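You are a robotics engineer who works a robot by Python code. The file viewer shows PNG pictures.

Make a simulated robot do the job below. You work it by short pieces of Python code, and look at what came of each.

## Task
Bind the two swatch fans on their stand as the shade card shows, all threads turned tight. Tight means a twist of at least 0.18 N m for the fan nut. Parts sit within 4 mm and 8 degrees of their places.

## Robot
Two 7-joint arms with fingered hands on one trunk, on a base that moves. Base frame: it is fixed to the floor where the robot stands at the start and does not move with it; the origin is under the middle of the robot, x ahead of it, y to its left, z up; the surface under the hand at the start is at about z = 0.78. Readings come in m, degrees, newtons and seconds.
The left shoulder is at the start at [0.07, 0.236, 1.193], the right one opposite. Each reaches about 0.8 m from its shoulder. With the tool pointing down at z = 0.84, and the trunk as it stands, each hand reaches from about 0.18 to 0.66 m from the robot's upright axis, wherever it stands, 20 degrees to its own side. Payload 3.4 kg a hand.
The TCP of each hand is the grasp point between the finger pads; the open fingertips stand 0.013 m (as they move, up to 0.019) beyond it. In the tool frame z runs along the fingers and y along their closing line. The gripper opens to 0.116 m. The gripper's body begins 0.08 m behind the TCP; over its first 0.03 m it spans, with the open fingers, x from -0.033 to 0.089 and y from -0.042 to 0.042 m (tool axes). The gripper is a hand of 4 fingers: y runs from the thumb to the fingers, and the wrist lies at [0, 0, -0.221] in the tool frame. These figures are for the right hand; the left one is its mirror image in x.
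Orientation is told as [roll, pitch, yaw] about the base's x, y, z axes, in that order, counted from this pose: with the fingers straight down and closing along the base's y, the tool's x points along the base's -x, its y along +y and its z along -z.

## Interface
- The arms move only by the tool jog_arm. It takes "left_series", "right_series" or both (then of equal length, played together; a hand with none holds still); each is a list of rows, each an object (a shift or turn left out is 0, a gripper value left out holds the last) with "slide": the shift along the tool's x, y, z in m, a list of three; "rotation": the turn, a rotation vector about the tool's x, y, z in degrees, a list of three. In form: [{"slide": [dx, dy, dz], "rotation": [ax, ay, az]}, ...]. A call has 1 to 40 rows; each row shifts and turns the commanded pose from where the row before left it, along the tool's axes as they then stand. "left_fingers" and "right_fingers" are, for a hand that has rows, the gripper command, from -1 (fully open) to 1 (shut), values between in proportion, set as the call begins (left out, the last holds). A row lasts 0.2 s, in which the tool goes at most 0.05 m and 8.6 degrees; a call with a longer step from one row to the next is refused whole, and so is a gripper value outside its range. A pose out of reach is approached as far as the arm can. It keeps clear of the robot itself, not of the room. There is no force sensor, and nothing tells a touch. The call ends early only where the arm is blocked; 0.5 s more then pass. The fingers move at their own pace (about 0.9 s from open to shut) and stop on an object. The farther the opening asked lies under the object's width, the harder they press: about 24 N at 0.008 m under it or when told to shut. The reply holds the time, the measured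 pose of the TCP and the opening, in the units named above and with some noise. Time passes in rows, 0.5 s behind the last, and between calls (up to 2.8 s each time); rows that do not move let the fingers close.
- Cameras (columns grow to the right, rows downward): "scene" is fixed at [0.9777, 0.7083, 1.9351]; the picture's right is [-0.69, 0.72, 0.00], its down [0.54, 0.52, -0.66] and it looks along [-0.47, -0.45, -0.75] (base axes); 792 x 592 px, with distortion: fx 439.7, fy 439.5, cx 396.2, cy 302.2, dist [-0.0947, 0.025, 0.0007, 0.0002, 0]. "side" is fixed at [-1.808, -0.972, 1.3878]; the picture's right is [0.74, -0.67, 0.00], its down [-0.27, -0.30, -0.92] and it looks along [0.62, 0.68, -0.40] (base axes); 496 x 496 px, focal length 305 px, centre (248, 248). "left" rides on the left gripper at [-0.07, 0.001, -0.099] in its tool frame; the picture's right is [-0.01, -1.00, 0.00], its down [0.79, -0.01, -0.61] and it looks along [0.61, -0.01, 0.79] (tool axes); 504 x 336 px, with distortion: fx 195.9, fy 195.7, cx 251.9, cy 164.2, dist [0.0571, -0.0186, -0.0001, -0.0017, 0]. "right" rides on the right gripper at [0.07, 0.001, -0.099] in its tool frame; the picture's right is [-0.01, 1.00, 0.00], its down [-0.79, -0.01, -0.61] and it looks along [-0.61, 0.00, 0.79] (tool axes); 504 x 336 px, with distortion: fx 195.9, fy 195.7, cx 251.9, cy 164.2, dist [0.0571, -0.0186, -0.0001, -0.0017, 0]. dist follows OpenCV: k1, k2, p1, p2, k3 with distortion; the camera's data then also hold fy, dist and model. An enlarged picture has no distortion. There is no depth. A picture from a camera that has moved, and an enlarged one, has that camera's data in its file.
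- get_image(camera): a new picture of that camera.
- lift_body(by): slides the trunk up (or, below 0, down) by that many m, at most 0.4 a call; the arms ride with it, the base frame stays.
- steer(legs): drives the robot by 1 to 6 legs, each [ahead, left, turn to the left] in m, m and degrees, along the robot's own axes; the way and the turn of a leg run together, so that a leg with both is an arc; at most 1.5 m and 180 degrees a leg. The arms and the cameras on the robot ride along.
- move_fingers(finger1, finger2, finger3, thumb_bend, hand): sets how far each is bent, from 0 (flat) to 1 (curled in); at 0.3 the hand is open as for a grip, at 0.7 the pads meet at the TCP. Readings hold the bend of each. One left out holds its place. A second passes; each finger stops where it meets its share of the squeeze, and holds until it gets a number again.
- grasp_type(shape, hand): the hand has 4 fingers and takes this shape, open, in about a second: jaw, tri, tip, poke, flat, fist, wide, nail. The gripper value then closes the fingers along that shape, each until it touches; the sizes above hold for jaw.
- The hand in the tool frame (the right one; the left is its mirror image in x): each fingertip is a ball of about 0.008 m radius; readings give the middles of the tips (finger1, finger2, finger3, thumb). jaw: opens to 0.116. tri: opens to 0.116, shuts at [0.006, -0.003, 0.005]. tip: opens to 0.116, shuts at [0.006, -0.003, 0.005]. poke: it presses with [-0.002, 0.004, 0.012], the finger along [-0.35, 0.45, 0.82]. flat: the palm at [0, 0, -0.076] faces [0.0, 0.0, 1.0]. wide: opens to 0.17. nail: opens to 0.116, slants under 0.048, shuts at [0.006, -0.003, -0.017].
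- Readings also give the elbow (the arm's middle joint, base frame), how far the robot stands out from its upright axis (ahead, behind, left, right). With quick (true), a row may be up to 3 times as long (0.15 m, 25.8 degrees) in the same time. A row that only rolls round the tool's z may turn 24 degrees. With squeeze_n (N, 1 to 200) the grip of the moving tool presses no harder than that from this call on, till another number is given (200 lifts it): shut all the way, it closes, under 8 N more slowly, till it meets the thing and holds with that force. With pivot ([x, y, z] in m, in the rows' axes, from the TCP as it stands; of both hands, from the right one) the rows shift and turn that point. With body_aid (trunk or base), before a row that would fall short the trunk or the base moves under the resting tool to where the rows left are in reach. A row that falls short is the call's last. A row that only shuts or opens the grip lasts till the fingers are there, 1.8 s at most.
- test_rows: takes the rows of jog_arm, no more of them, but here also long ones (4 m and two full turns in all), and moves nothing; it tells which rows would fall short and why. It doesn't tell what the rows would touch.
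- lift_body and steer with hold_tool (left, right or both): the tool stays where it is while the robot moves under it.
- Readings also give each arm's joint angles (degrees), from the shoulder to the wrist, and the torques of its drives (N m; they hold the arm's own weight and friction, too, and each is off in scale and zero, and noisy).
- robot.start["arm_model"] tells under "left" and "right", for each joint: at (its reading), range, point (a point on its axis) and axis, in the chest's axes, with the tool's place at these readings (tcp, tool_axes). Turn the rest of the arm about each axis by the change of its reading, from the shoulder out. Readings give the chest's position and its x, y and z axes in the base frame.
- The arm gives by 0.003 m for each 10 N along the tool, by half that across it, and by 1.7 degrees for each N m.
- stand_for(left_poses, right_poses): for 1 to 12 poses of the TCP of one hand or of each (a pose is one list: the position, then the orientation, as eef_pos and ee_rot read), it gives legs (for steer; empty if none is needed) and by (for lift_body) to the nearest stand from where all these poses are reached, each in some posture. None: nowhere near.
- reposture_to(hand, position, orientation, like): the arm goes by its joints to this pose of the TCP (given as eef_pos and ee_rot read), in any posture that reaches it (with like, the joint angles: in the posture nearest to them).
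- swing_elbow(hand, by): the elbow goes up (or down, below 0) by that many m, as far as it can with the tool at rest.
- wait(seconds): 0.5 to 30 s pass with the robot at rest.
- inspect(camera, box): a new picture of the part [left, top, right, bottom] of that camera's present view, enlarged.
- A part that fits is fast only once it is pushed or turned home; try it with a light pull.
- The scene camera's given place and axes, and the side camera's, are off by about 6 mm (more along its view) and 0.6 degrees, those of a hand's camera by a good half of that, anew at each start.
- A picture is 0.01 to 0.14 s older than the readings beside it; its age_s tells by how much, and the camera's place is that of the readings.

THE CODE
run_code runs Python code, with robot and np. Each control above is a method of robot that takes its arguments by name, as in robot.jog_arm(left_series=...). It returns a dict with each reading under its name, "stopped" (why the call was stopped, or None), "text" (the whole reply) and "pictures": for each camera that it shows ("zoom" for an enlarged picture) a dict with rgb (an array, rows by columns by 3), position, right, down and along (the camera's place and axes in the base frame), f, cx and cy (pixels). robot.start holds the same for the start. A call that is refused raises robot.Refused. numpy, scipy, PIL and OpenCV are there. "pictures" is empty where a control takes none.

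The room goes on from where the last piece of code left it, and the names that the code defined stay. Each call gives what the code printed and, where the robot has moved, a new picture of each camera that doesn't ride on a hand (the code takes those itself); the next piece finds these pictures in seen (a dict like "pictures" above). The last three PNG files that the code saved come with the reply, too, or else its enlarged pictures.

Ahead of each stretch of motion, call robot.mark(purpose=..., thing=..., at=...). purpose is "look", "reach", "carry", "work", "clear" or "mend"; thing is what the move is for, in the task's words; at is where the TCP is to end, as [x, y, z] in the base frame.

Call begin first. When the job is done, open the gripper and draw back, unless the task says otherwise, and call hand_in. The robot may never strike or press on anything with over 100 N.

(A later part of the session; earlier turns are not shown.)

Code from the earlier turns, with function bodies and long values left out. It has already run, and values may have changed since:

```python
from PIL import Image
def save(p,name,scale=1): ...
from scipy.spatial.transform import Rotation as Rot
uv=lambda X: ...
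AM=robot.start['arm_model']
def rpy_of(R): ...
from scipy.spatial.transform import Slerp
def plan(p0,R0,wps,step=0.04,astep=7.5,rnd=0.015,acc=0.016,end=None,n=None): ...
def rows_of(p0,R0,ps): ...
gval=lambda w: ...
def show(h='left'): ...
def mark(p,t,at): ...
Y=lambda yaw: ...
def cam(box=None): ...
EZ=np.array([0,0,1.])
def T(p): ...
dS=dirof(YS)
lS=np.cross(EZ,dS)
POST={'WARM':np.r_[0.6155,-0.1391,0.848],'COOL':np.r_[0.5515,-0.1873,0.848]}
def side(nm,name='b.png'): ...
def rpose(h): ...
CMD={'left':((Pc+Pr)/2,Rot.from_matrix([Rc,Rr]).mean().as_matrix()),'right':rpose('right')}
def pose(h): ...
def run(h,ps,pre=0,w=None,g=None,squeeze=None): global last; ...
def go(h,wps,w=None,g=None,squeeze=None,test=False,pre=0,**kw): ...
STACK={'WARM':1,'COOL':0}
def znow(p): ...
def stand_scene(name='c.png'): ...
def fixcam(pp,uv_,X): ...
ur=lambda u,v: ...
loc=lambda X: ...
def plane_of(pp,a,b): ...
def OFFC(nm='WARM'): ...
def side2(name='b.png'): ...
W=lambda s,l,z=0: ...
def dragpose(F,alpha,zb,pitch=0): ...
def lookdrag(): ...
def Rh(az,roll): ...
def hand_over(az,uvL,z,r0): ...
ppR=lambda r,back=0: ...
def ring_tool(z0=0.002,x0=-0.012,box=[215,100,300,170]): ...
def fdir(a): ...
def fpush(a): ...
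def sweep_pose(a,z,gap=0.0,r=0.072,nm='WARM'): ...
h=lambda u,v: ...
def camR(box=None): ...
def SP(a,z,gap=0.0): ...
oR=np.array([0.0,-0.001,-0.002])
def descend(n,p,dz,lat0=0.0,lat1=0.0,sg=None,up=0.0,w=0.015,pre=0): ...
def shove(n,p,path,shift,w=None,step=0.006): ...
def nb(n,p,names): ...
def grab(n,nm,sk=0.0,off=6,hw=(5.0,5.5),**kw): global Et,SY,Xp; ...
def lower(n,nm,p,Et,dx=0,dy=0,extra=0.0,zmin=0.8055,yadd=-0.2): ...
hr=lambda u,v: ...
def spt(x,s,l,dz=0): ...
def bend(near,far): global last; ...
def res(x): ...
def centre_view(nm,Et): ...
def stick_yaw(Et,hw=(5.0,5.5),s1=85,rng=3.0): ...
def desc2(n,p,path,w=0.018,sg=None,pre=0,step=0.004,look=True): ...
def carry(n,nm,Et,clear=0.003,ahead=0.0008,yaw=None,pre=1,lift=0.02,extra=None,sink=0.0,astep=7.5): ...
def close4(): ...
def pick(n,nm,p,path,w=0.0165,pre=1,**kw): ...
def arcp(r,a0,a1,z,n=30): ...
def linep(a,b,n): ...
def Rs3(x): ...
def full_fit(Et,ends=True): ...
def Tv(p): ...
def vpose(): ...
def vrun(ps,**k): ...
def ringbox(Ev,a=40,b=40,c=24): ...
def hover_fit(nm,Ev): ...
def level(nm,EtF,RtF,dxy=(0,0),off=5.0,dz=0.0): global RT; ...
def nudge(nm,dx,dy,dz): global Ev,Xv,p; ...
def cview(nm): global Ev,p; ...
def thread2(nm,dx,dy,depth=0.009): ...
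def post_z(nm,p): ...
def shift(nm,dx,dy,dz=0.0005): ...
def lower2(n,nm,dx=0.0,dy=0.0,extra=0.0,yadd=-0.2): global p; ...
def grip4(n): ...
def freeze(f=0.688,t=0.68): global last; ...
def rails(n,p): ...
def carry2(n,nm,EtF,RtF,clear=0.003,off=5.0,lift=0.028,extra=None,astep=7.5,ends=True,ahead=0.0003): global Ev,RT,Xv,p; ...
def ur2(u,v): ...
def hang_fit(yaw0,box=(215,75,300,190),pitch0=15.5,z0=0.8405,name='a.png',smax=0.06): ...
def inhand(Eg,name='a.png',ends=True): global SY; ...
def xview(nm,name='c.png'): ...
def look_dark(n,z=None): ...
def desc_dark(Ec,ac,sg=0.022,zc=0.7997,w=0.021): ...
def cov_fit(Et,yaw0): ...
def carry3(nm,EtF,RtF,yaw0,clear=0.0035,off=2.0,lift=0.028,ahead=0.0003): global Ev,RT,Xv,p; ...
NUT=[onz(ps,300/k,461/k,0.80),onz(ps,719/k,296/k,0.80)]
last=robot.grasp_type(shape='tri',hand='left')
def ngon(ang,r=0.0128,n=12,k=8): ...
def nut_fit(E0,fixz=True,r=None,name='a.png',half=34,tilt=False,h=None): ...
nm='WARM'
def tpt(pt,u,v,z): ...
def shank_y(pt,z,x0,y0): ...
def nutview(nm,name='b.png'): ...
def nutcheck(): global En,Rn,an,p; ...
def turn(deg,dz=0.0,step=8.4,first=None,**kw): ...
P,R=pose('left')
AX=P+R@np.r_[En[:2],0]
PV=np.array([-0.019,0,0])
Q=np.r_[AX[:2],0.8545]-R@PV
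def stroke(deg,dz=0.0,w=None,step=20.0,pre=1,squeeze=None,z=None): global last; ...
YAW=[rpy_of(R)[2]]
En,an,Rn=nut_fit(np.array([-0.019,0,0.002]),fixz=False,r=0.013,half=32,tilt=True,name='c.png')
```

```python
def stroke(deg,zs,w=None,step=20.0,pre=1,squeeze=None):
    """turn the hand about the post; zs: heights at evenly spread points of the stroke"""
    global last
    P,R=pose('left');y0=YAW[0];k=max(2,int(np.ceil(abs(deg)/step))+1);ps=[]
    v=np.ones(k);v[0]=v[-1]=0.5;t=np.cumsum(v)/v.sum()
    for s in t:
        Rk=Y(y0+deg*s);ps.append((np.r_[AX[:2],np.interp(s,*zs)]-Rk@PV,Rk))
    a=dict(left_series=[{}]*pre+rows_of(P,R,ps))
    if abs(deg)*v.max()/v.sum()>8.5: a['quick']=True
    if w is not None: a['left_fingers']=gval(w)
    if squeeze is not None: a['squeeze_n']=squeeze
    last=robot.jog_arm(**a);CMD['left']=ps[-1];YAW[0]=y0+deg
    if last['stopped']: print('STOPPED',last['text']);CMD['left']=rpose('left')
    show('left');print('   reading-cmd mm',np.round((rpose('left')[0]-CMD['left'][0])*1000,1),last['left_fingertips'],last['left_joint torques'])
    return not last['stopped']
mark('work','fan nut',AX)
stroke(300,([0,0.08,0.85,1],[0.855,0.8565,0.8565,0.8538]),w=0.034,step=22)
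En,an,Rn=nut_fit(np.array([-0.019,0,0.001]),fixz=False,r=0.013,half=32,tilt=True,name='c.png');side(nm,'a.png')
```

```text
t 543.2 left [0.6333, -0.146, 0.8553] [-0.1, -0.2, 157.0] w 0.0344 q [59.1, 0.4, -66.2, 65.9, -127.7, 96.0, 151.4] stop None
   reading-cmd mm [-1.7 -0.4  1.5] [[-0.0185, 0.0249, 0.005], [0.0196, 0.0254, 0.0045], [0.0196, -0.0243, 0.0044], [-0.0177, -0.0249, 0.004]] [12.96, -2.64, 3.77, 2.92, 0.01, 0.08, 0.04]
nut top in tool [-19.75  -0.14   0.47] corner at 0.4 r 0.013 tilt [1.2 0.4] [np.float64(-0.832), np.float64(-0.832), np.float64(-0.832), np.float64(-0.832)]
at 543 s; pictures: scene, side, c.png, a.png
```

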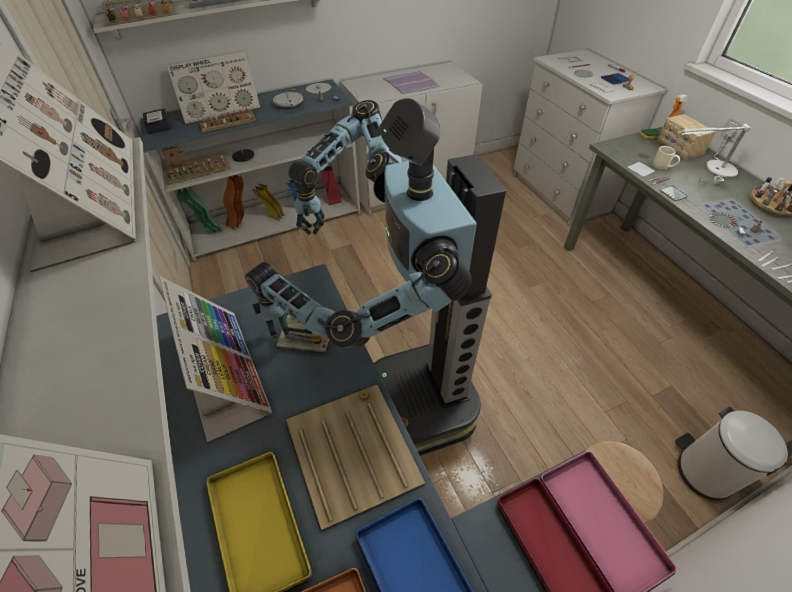

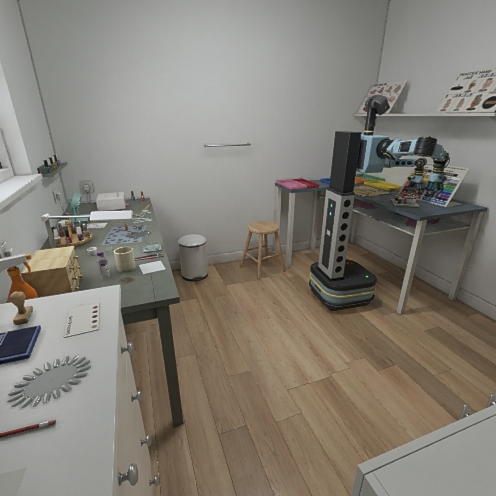

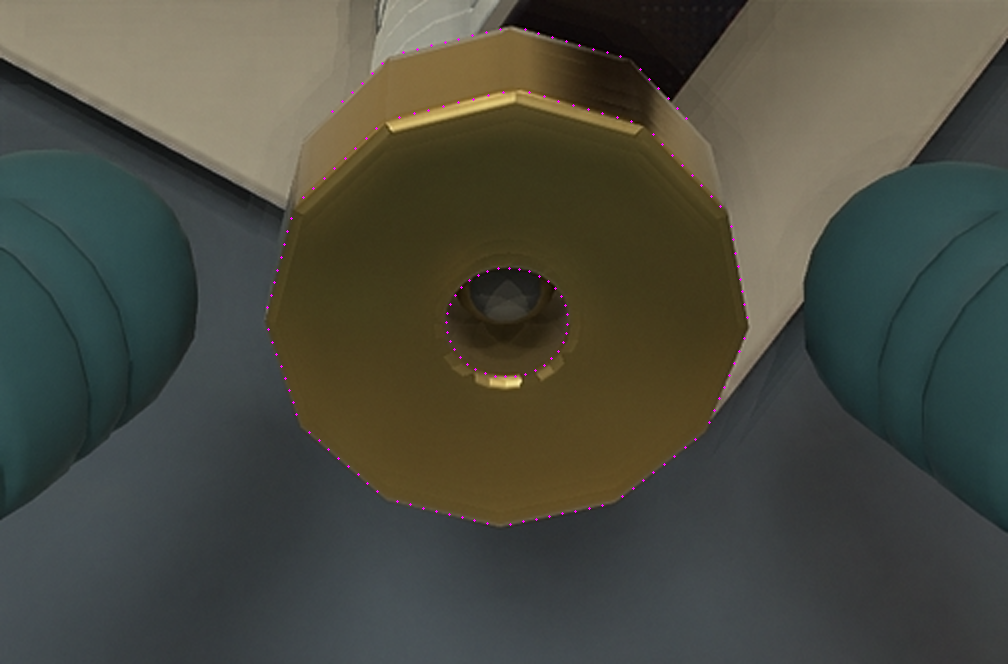

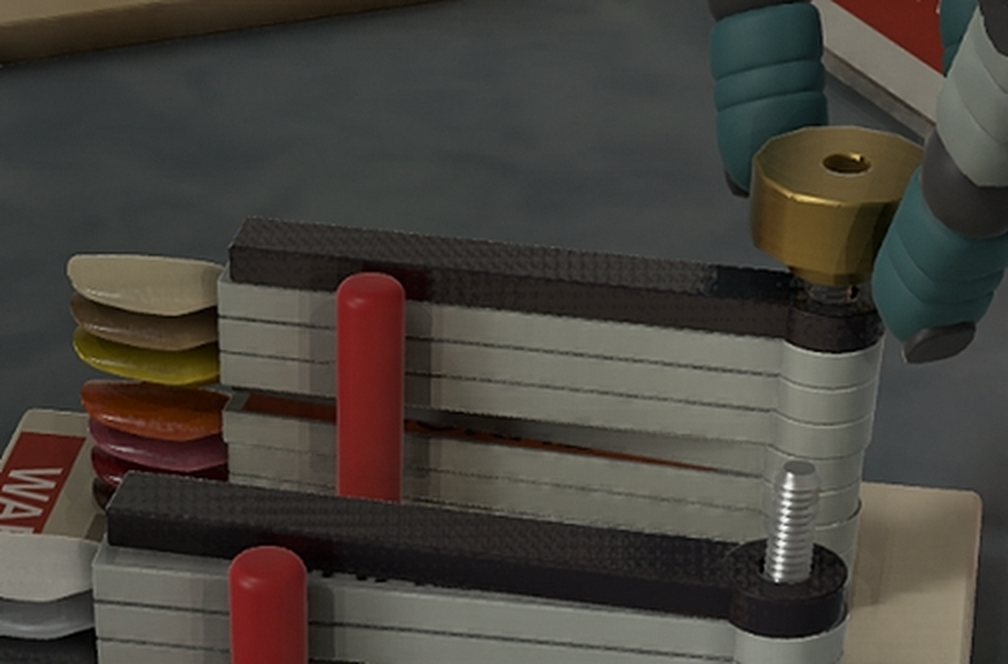

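```python
BACK=([0,0.08,0.85,1],[0.855,0.8565,0.8565,0.8535]);ims=[]
for i in range(3):
    if not stroke(-300,([0,0.2,1],[0.8535,0.8538,0.8538]),w=0.018,step=18): break
    nutview(nm);ims.append(np.array(Image.open('b.png'))[150:,200:800]);print('nut',end=' ');En,an,Rn=nut_fit(np.array([-0.019,0,0.002+0.0008*i]),fixz=False,r=0.013,half=32,name='c.png')
    if i<2 and not stroke(300,BACK,w=0.034,step=22): break
Image.fromarray(np.hstack(ims)).save('b.png');side(nm,'a.png')
```

```text
t 548.2 left [0.6295, -0.1257, 0.8552] [-0.4, 0.2, -143.2] w 0.0202 q [76.9, 8.2, -93.7, 73.0, -100.8, 81.3, -139.6] stop None
   reading-cmd mm [-3.2  1.   1.4] [[-0.0191, 0.0185, 0.0055], [0.0187, 0.0137, 0.0032], [0.0187, -0.013, 0.0032], [-0.0187, -0.018, 0.0044]] [13.32, -1.02, 5.13, 0.76, 0.2, 0.24, 0.03]
nut nut top in tool [-19.16   0.84   0.9 ] corner at 6.4 r 0.013 tilt  [np.float64(-0.634), np.float64(-0.634), np.float64(-0.634), np.float64(-0.634)]
t 552.6 left [0.6328, -0.1456, 0.8537] [-0.1, -0.5, 156.9] w 0.0344 q [59.6, 0.7, -67.0, 65.8, -126.6, 95.6, 151.6] stop None
   reading-cmd mm [-2.2 -0.   0.2] [[-0.0189, 0.0256, 0.0048], [0.0187, 0.0246, 0.0046], [0.0197, -0.0248, 0.0045], [-0.0191, -0.0249, 0.0038]] [13.39, -3.35, 3.9, 2.57, -0.01, 0.1, 0.04]
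t 557.6 left [0.6298, -0.1272, 0.8536] [-0.5, 0.1, -143.1] w 0.0201 q [77.0, 8.2, -94.0, 72.8, -100.7, 81.0, -139.6] stop None
   reading-cmd mm [-2.9 -0.5 -0.2] [[-0.0189, 0.019, 0.005], [0.0181, 0.0097, 0.0026], [0.0191, -0.0086, 0.0014], [-0.019, -0.018, 0.0034]] [13.87, -1.05, 5.36, 0.83, 0.05, 0.04, 0.02]
nut nut top in tool [-19.52   0.32   1.41] corner at 9.5 r 0.013 tilt  [np.float64(-0.627), np.float64(-0.627), np.float64(-0.627), np.float64(-0.627)]
t 561.9 left [0.6331, -0.1448, 0.8543] [-0.1, -0.1, 156.9] w 0.0343 q [60.2, 1.0, -67.7, 66.3, -126.0, 95.4, 152.1] stop None
   reading-cmd mm [-1.9  0.8  0.8] [[-0.0185, 0.025, 0.0054], [0.0183, 0.025, 0.0054], [0.0193, -0.025, 0.0047], [-0.0193, -0.0255, 0.0042]] [12.81, -2.54, 4.06, 2.44, 0.03, 0.08, 0.07]
t 566.9 left [0.6317, -0.1263, 0.8552] [-0.6, 0.4, -143.3] w 0.0198 q [77.3, 8.1, -93.9, 72.7, -100.4, 81.3, -139.8] stop None
   reading-cmd mm [-1.   0.4  1.4] [[-0.0195, 0.0174, 0.0044], [0.0188, 0.0064, 0.0016], [0.0196, -0.0086, 0.0005], [-0.0186, -0.0179, 0.0037]] [14.31, -0.8, 5.2, 0.2, -0.11, 0.35, 0.02]
nut nut top in tool [-19.55  -0.14   2.88] corner at 18.6 r 0.013 tilt  [np.float64(-0.598), np.float64(-0.598), np.float64(-0.598), np.float64(-0.598)]
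at 567 s; pictures: scene, side, c.png, b.png, a.png
```

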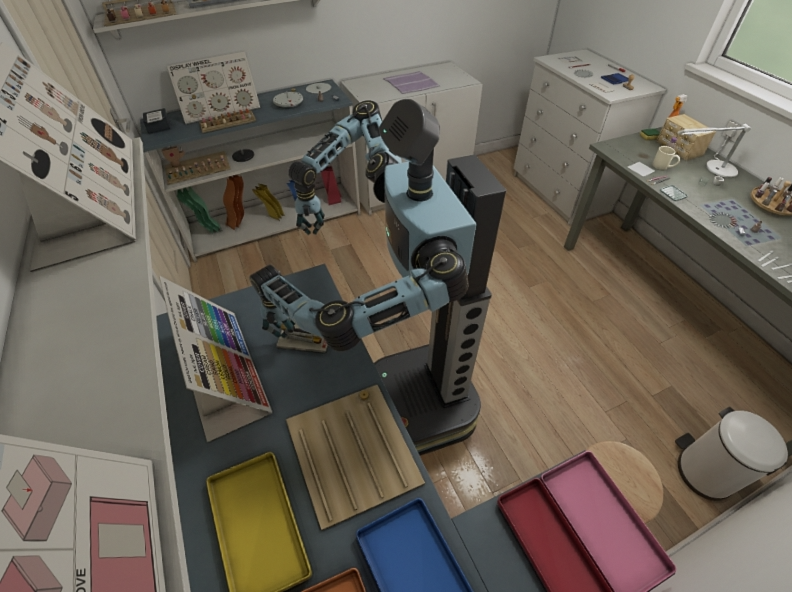

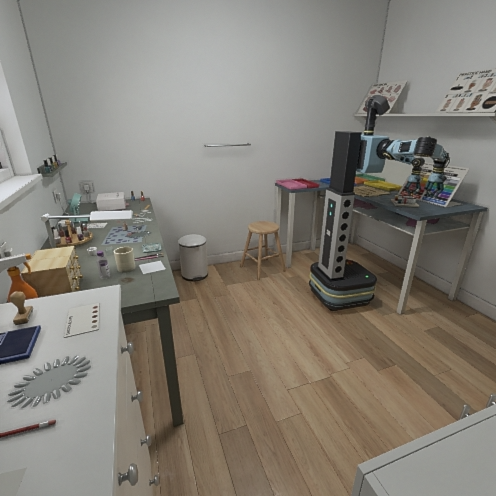

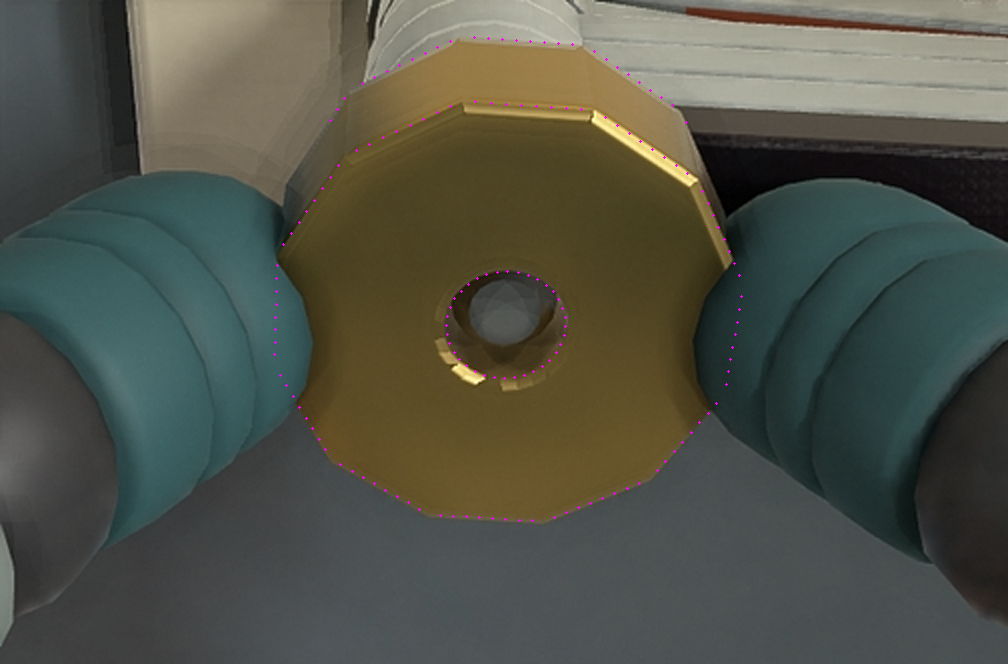

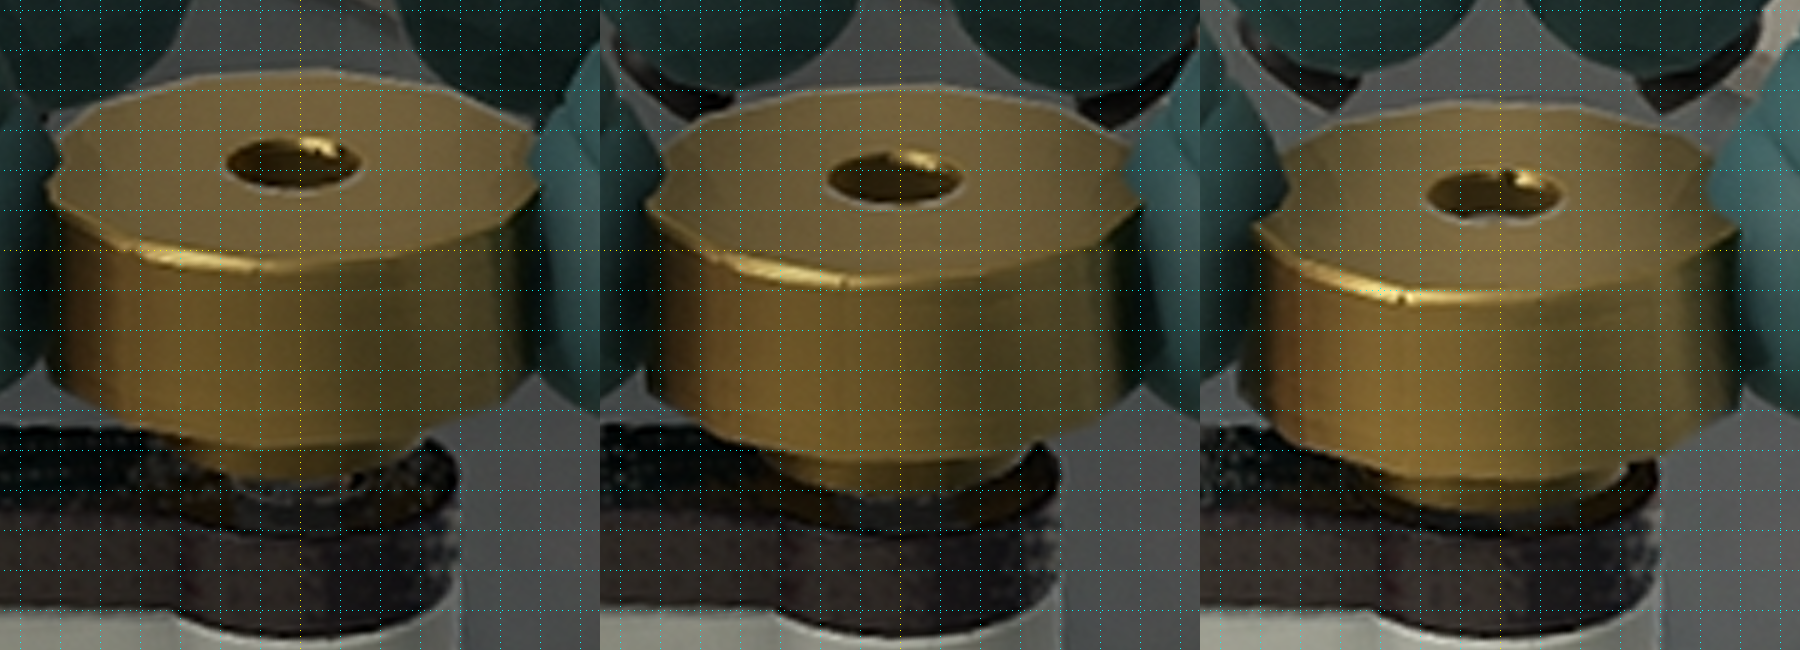

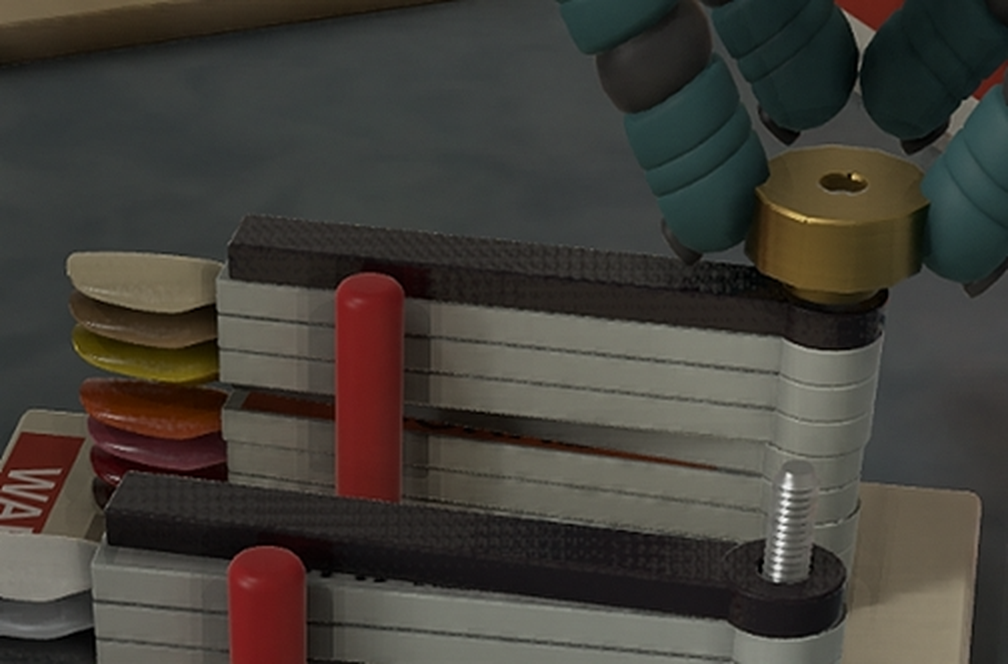

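```python
mark('work','fan nut',AX)
stroke(180,([0,0.12,0.75,1],[0.855,0.8565,0.8565,0.8540]),w=0.034,step=22)
stroke(-180,([0,1],[0.8538,0.8538]),w=0.018,step=18)
nutview(nm);side(nm,'a.png')
def holdpose(nm,a,z=0.8125,r=0.081,tilt=42,gap=0.0):
    f=fdir(a);d=fpush(a);X=POST[nm]+r*f-(0.0325+gap)*d;X[2]=z;c,s=np.cos(np.radians(tilt)),np.sin(np.radians(tilt))
    return X+oR,np.stack([d,c*f-s*EZ,-c*EZ-s*f],1)
print(fdir(10),fpush(10),dS,lS,oR)
X1,R1=holdpose('WARM',12,z=0.875,r=0.10);X2,R2=holdpose('WARM',12,z=0.8135);X3,R3=holdpose('WARM',0)
P,R=pose('right');Xm=POST['COOL']+0.15*dS+0.06*lS;Xm[2]=0.91
wpsR=[(Xm,Slerp([0,1],Rot.from_matrix([R,R1]))(0.7).as_matrix()),(X1,R1),(X2,R2),(X3,R3)]
print(X1,X2,X3,rpy_of(R3));print(go('right',wpsR,test=True))
print(last['left_elbow'],last['right_elbow'])
```

```text
t 570.3 left [0.6008, -0.1489, 0.8547] [0.3, 0.1, 36.7] w 0.0331 q [67.4, 2.9, -81.3, 71.4, -113.6, 89.5, 41.3] stop None
   reading-cmd mm [-1.5  0.7  0.7] [[-0.0194, 0.0251, 0.0052], [0.0188, 0.025, 0.0052], [0.0191, -0.0248, 0.0039], [-0.0194, -0.0256, 0.0044]] [12.38, -1.93, 4.83, 1.88, -0.1, -0.01, 0.03]
t 573.9 left [0.6303, -0.1264, 0.8539] [-0.4, 0.1, -143.2] w 0.0192 q [77.4, 8.3, -94.2, 72.9, -100.1, 80.9, -139.6] stop None
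   reading-cmd mm [-2.4  0.3  0.1] [[-0.0195, 0.0183, 0.0053], [0.0189, 0.01, 0.0029], [0.0185, -0.0109, 0.0023], [-0.0178, -0.0172, 0.0038]] [14.57, -0.3, 4.83, -0.05, -0.25, 0.46, -0.03]
[-0.454  0.891 -0.   ] [-0.891 -0.454  0.   ] [-0.6018  0.7986 -0.    ] [-0.7986 -0.6018  0.    ] [ 0.    -0.001 -0.002]
[ 0.6024 -0.0361  0.873 ] [ 0.6105 -0.0533  0.8115] [ 0.5924 -0.0562  0.8105] [-42.   0.  37.]
right hand would fall short: row 2, 3, 4, 5, 6, 7, 8 (row 2: joint 4 at its end (1 is at the shoulder); short by 0.005 m and 1.0 degrees; another posture of the arm reaches the last pose; with body_aid the robot looks for a place from which the rows are in reach)
right fingertips at the last pose, as now bent (base frame): [[0.574, -0.063, 0.801], [0.604, -0.04, 0.801], [0.614, -0.053, 0.816], [0.583, -0.076, 0.816]]
[0.6176, 0.1737, 1.1283] [0.0107, -0.3562, 1.2367]
at 574 s; pictures: scene, side, b.png, a.png
```

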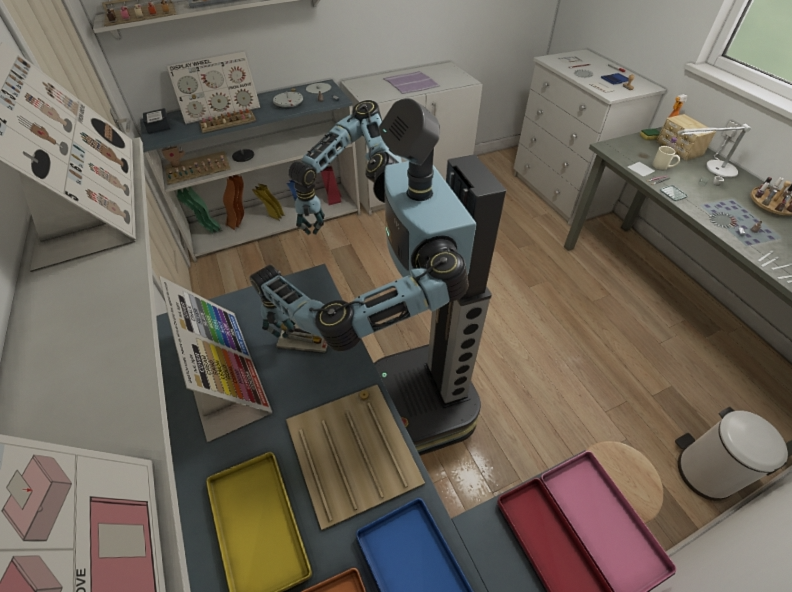

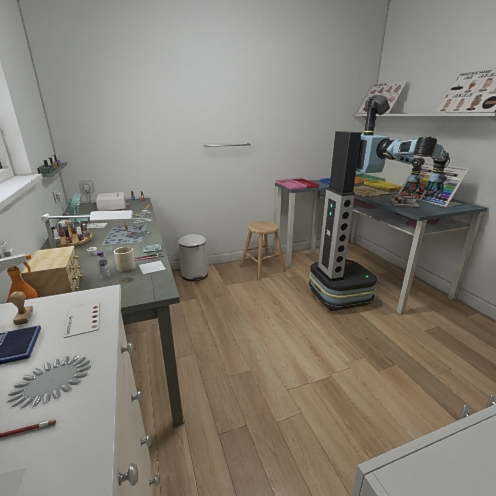

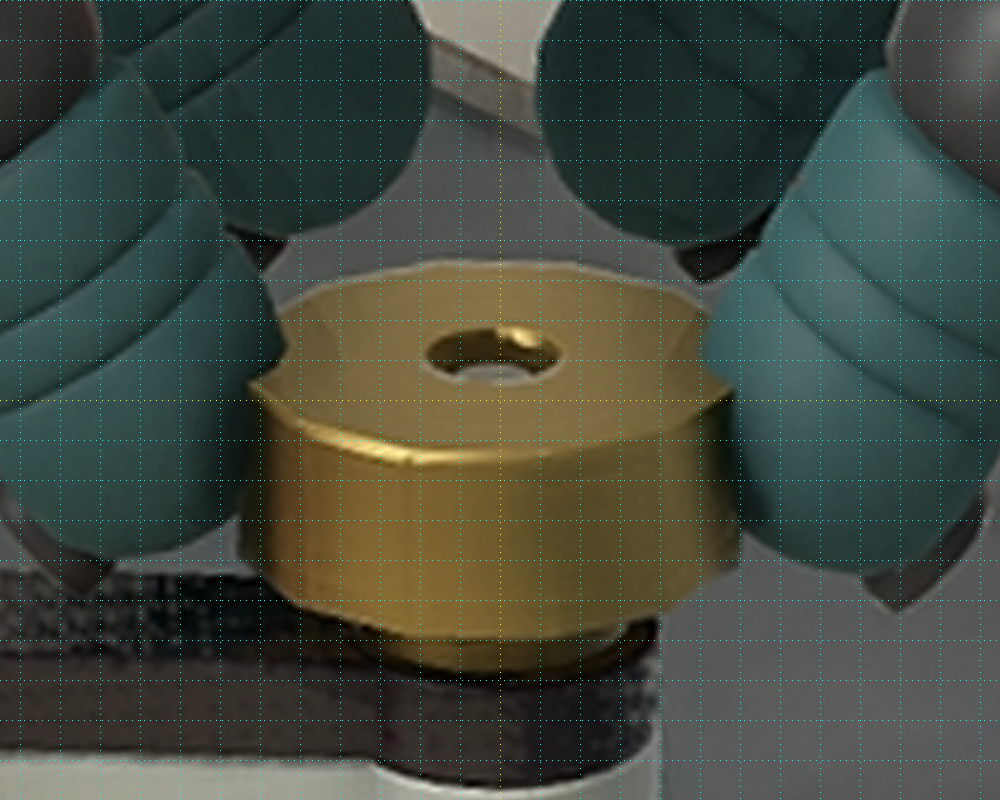

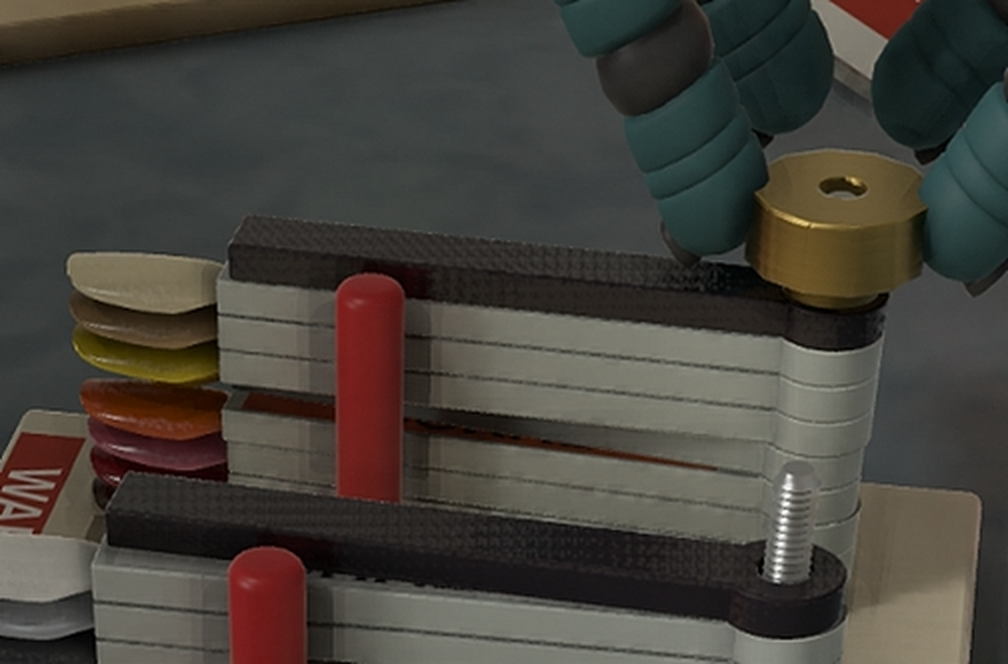

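```python
print({k:v for k,v in last.items() if k not in('pictures','text')})
print(AM['right']['range'])
print(CMD, AX, PV, YAW, STACK)
ps=stand_scene('c.png')
p=robot.get_image(camera='scene')['pictures']['scene'];Image.fromarray(p['rgb']).save('a.png')
p=robot.get_image(camera='right')['pictures']['right'];Image.fromarray(p['rgb']).resize((1008,672),Image.LANCZOS).save('b.png')
```

```text
{'stopped': None, 't': 573.9, 'left_eef_pos': [0.6303, -0.1264, 0.8539], 'left_ee_rot': [-0.4, 0.1, -143.2], 'left_gripper_width': 0.0192, 'left_shape': 'tri', 'left_bend': [0.63, 0.69, 0.69, 0.63], 'left_fingertips': [[-0.0195, 0.0183, 0.0053], [0.0189, 0.01, 0.0029], [0.0185, -0.0109, 0.0023], [-0.0178, -0.0172, 0.0038]], 'left_joint angles': [77.4, 8.3, -94.2, 72.9, -100.1, 80.9, -139.6], 'left_joint torques': [14.57, -0.3, 4.83, -0.05, -0.25, 0.46, -0.03], 'left_elbow': [0.6176, 0.1737, 1.1283], 'right_eef_pos': [0.3069, -0.3617, 0.9335], 'right_ee_rot': [-0.2, -0.1, 46.8], 'right_gripper_width': 0.0054, 'right_shape': 'jaw', 'right_bend': [0.68, 0.68, 0.68, 0.68], 'right_fingertips': [[0.0191, 0.011, 0.0048], [-0.0187, 0.0113, 0.0053], [-0.0186, -0.0101, 0.0046], [0.0192, -0.0113, 0.0044]], 'right_joint angles': [48.3, 105.2, -60.7, 135.2, 88.9, -74.6, -131.6], 'right_joint torques': [4.52, 4.9, 4.85, 0.39, -0.02, -0.19, 0.01], 'right_elbow': [0.0107, -0.3562, 1.2367], "left joints allow a turn about the tool's z of": [30.0, -320.0], 'trunk travel left (down, up)': [-0.7, 0.24], 'robot x, y, heading': [0.2059, 0.1134, -27.7], 'stands out': [0.547, 0.263, 0.309, 0.577], 'chest position': [0.2076, 0.1089, 1.1939], 'chest axes': [[0.8858, -0.4641, -0.0023], [0.4641, 0.8858, 0.0018], [0.0012, -0.0027, 1.0]]}
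[[-66.0, 170.0], [-23.0, 147.0], [-147.0, 147.0], [2.0, 144.0], [-164.0, 164.0], [-115.0, 115.0], [-172.0, 172.0]]
{'left': (array([ 0.6327, -0.1267,  0.8538]), array([[ 0.7986,  0.6018,  0.    ],
       [ 0.6018, -0.7986,  0.    ],
       [ 0.    ,  0.    , -1.    ]])), 'right': (array([ 0.307 , -0.3613,  0.93  ]), array([[-0.682 , -0.7314,  0.    ],
       [-0.7314,  0.682 ,  0.    ],
       [-0.    ,  0.    , -1.    ]]))} [ 0.6175 -0.1382  0.8618] [-0.019  0.     0.   ] [np.float64(-143.0)] {'WARM': 9, 'COOL': 9}
at 574 s; pictures: c.png, a.png, b.png
```

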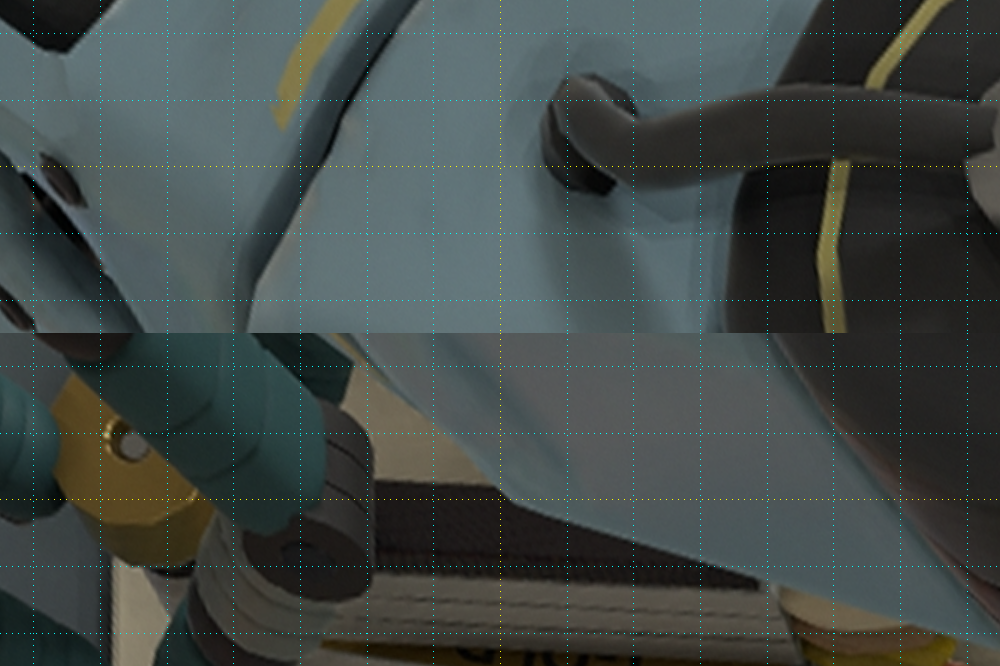

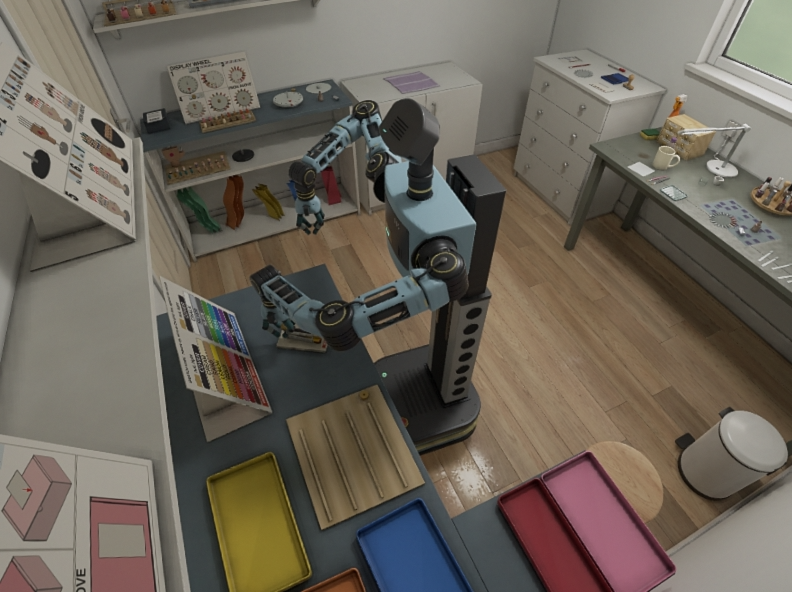

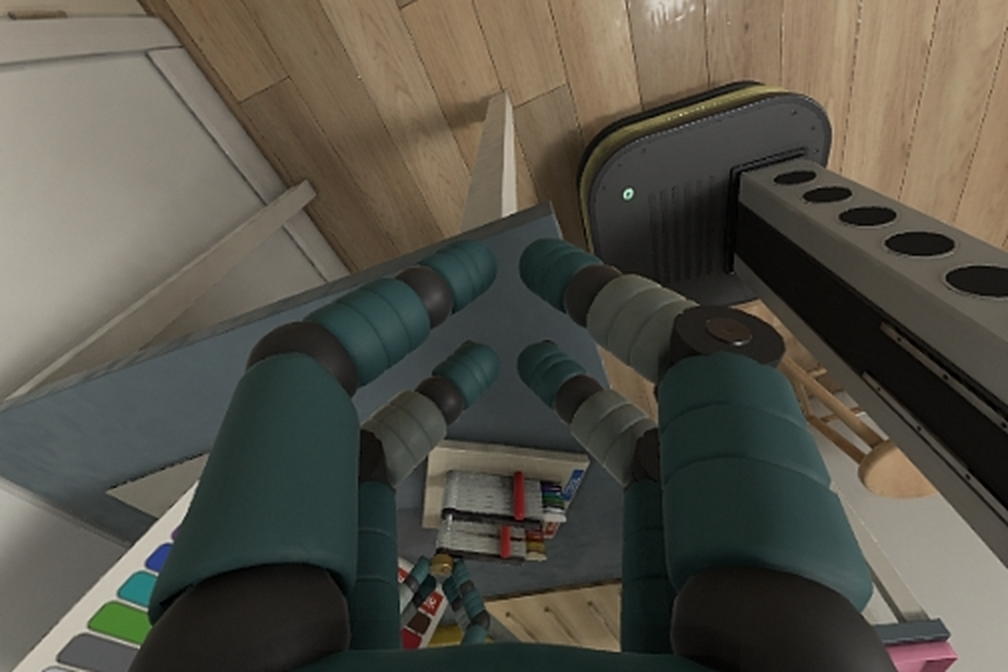

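```python
def runq(h,ps,pre=0,w=None,squeeze=None,test=False):
    global last
    p0,R0=pose(h);rows=[{}]*pre+rows_of(p0,R0,ps);a={h+'_series':rows}
    if test: return robot.test_rows(**a)['text']
    if max(np.linalg.norm(r.get('rotation',[0])) for r in rows)>8.55 or max(np.linalg.norm(r.get('slide',[0])) for r in rows)>0.0495: a['quick']=True
    if w is not None: a[h+'_fingers']=gval(w)
    if squeeze is not None: a['squeeze_n']=squeeze
    last=robot.jog_arm(**a);CMD[h]=(ps[-1][0].copy(),ps[-1][1].copy())
    if last['stopped']: print('STOPPED',last['text']);CMD[h]=rpose(h)
    show(h);print('   reading-cmd mm',np.round((rpose(h)[0]-CMD[h][0])*1000,1),'rows',len(rows));return last
P,R=pose('left');print(uv(P),uv(NUT[1]))
Rg=Y(80);H=NUT[1]-Rg@PV;H[2]=0.824
U=P.copy();U[2]=0.888
def mid(t,z): X=U+(H-U)*t;X[2]=z;return X
wps=[(U,None),(mid(0.3,0.895),Y(-70)),(mid(0.62,0.888),Y(5)),(mid(0.95,0.86),Y(75)),(H,Rg)]
ps=plan(P,R,wps,step=0.03,astep=16,rnd=0.008,acc=0.012,end=0.008)
print(len(ps),[ (np.round(p,3).tolist(),round(rpy_of(Q)[2])) for p,Q in ps])
txt=runq('left',ps,test=True);print(txt)
```

```text
[0.6341 0.1195 0.8538] [0.4763 0.4024 0.8   ]
18 [([0.633, -0.127, 0.867], -143), ([0.632, -0.122, 0.887], -140), ([0.629, -0.103, 0.89], -124), ([0.626, -0.083, 0.891], -108), ([0.624, -0.064, 0.893], -92), ([0.621, -0.044, 0.894], -76), ([0.618, -0.023, 0.894], -60), ([0.615, -0.003, 0.893], -44), ([0.612, 0.018, 0.891], -28), ([0.609, 0.038, 0.89], -12), ([0.606, 0.059, 0.888], 3), ([0.603, 0.082, 0.882], 19), ([0.599, 0.104, 0.876], 35), ([0.596, 0.127, 0.869], 51), ([0.593, 0.15, 0.863], 67), ([0.591, 0.166, 0.848], 77), ([0.59, 0.173, 0.832], 79), ([0.589, 0.176, 0.824], 80)]
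every row is in reach
left fingertips at the last pose, as now bent (base frame): [[0.574, 0.199, 0.821], [0.575, 0.161, 0.824], [0.596, 0.157, 0.824], [0.608, 0.192, 0.822]]
at 574 s; pictures: scene, side
```

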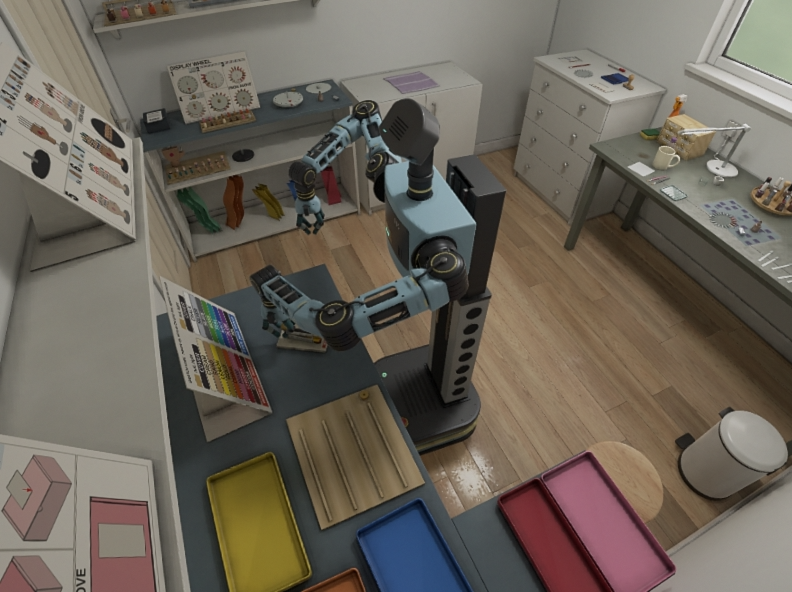

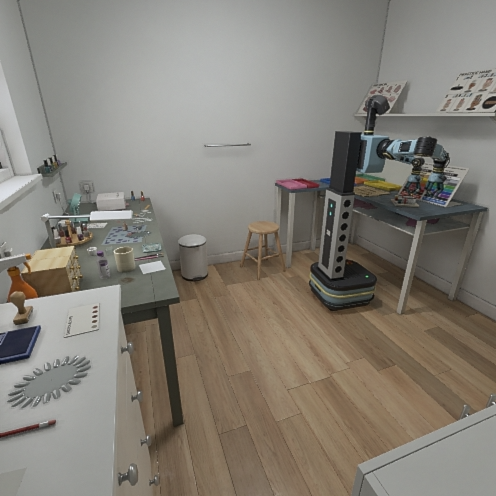

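```python
mark('reach','fan nut',np.r_[H[:2],0.8012])
runq('left',ps,pre=2,w=0.036,squeeze=12)
print(last['left_fingertips'],last['left_bend'])
save(cam([130,40,370,220]),'b.png',2)
En,an,_=nut_fit(np.array([-0.019,0,znow(cam())-0.8003]),fixz=True,r=0.013,half=30)
stand_scene('c.png')
```

```text
t 579.8 left [0.5896, 0.1771, 0.8267] [0.3, -0.6, 79.6] w 0.0362 q [51.9, 71.8, -83.1, 133.9, -119.1, 78.0, 81.8] stop None
   reading-cmd mm [0.6 1.1 2.7] rows 20
[[-0.0196, 0.0251, 0.0051], [0.0188, 0.0264, 0.0035], [0.0197, -0.0261, 0.0041], [-0.0179, -0.0255, 0.0048]] [0.58, 0.58, 0.58, 0.57]
nut top in tool [-18.35  -0.44  25.33] corner at 11.2 r 0.013 tilt  [np.float64(-0.785), np.float64(-0.785), np.float64(-0.785), np.float64(-0.785)]
at 580 s; pictures: scene, side, b.png, a.png, c.png
```

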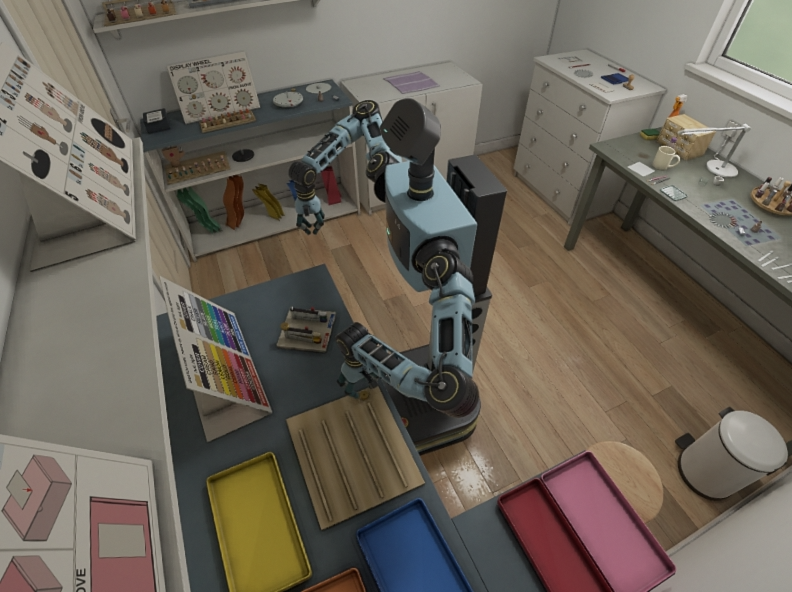

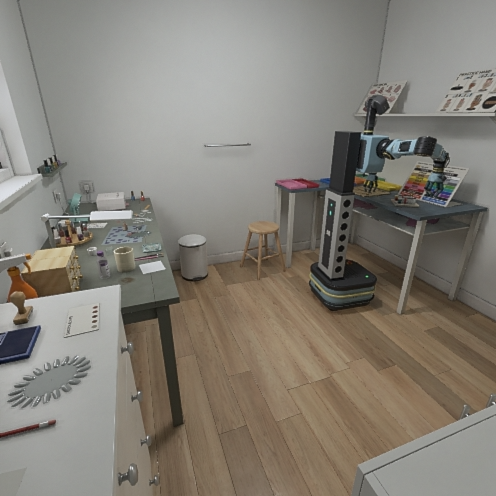

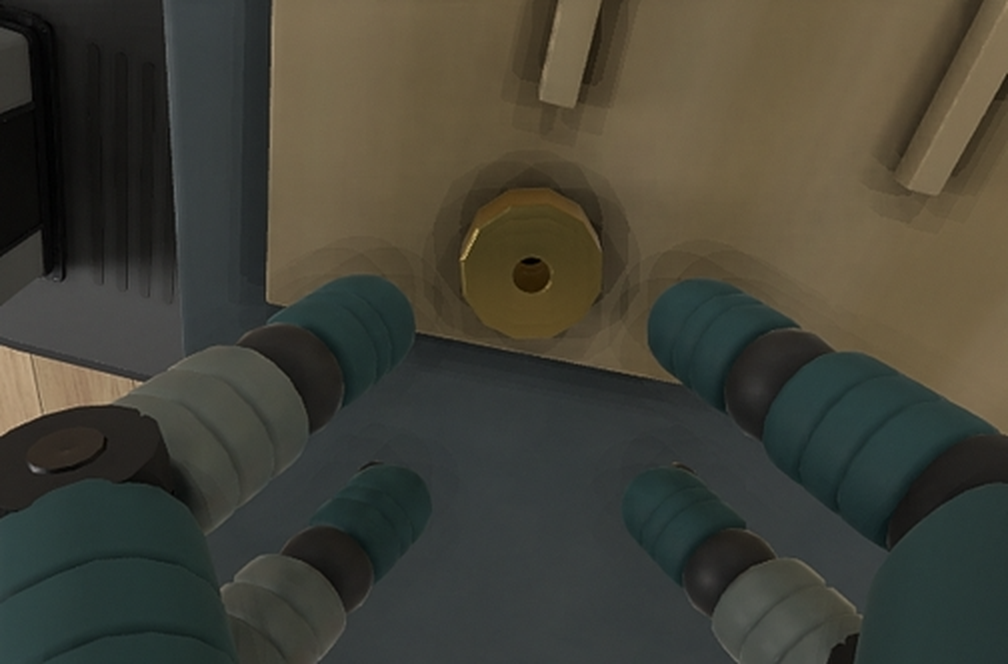

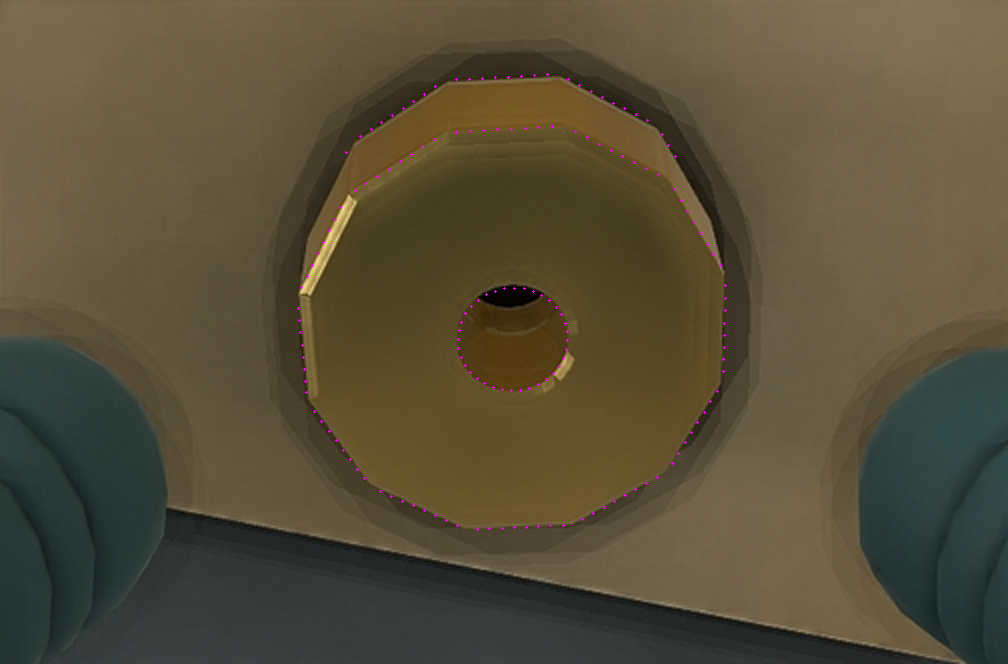

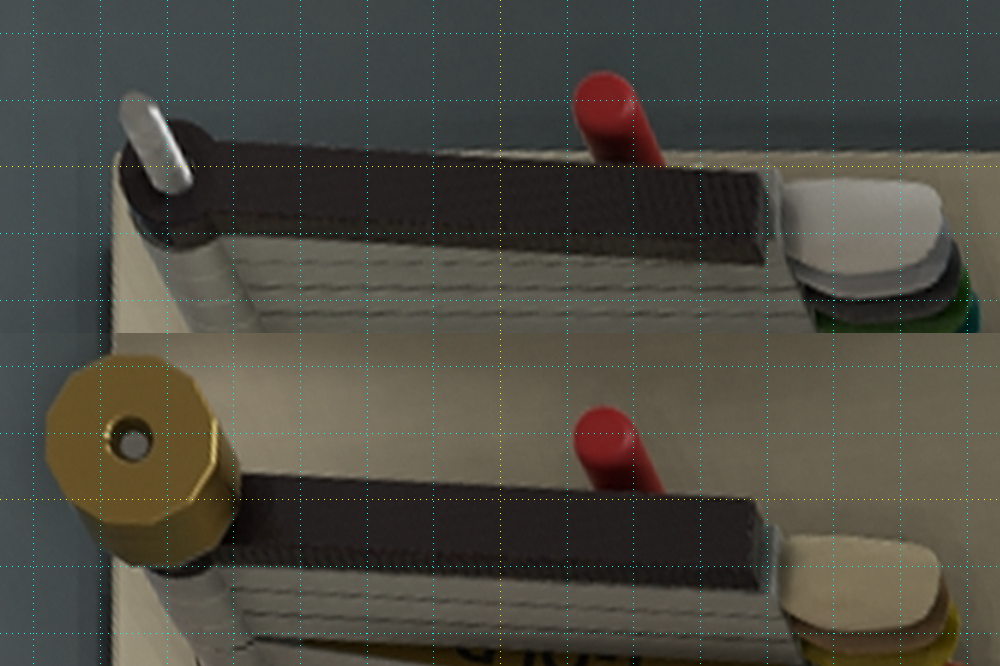

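```python
P,R=pose('left');Nw=P+R@np.r_[En[:2],0];Rg=Y(83.5);G=Nw-Rg@np.array([-0.0185,0,0]);G[2]=0.8012
mark('reach','fan nut',G)
go('left',[(G+[0,0,0.014],Rg),(G,Rg)],step=0.012,acc=0.007,end=0.004,rnd=0.002)
print(last['left_fingertips'],last['left_bend'],last['left_joint torques'])
En,an,_=nut_fit(np.array([-0.019,0,znow(cam())-0.8003]),fixz=False,r=0.013,half=30)
```

```text
t 580.9 left [0.5908, 0.1767, 0.8047] [0.0, -0.4, 83.3] w 0.0362 q [52.3, 70.4, -87.2, 131.1, -121.8, 74.7, 85.8] stop None
   reading-cmd mm [0.2 1.1 3.5] rows 4
[[-0.0196, 0.0251, 0.0051], [0.0188, 0.0264, 0.0035], [0.0197, -0.0261, 0.0041], [-0.0179, -0.0255, 0.0048]] [0.58, 0.58, 0.58, 0.57] [5.9, 2.82, 3.92, 1.74, -0.07, 0.0, 0.02]
nut top in tool [-18.31  -0.02   3.35] corner at 15.3 r 0.013 tilt  [np.float64(-0.777), np.float64(-0.777), np.float64(-0.777), np.float64(-0.777)]
at 581 s; pictures: scene, side, a.png
```

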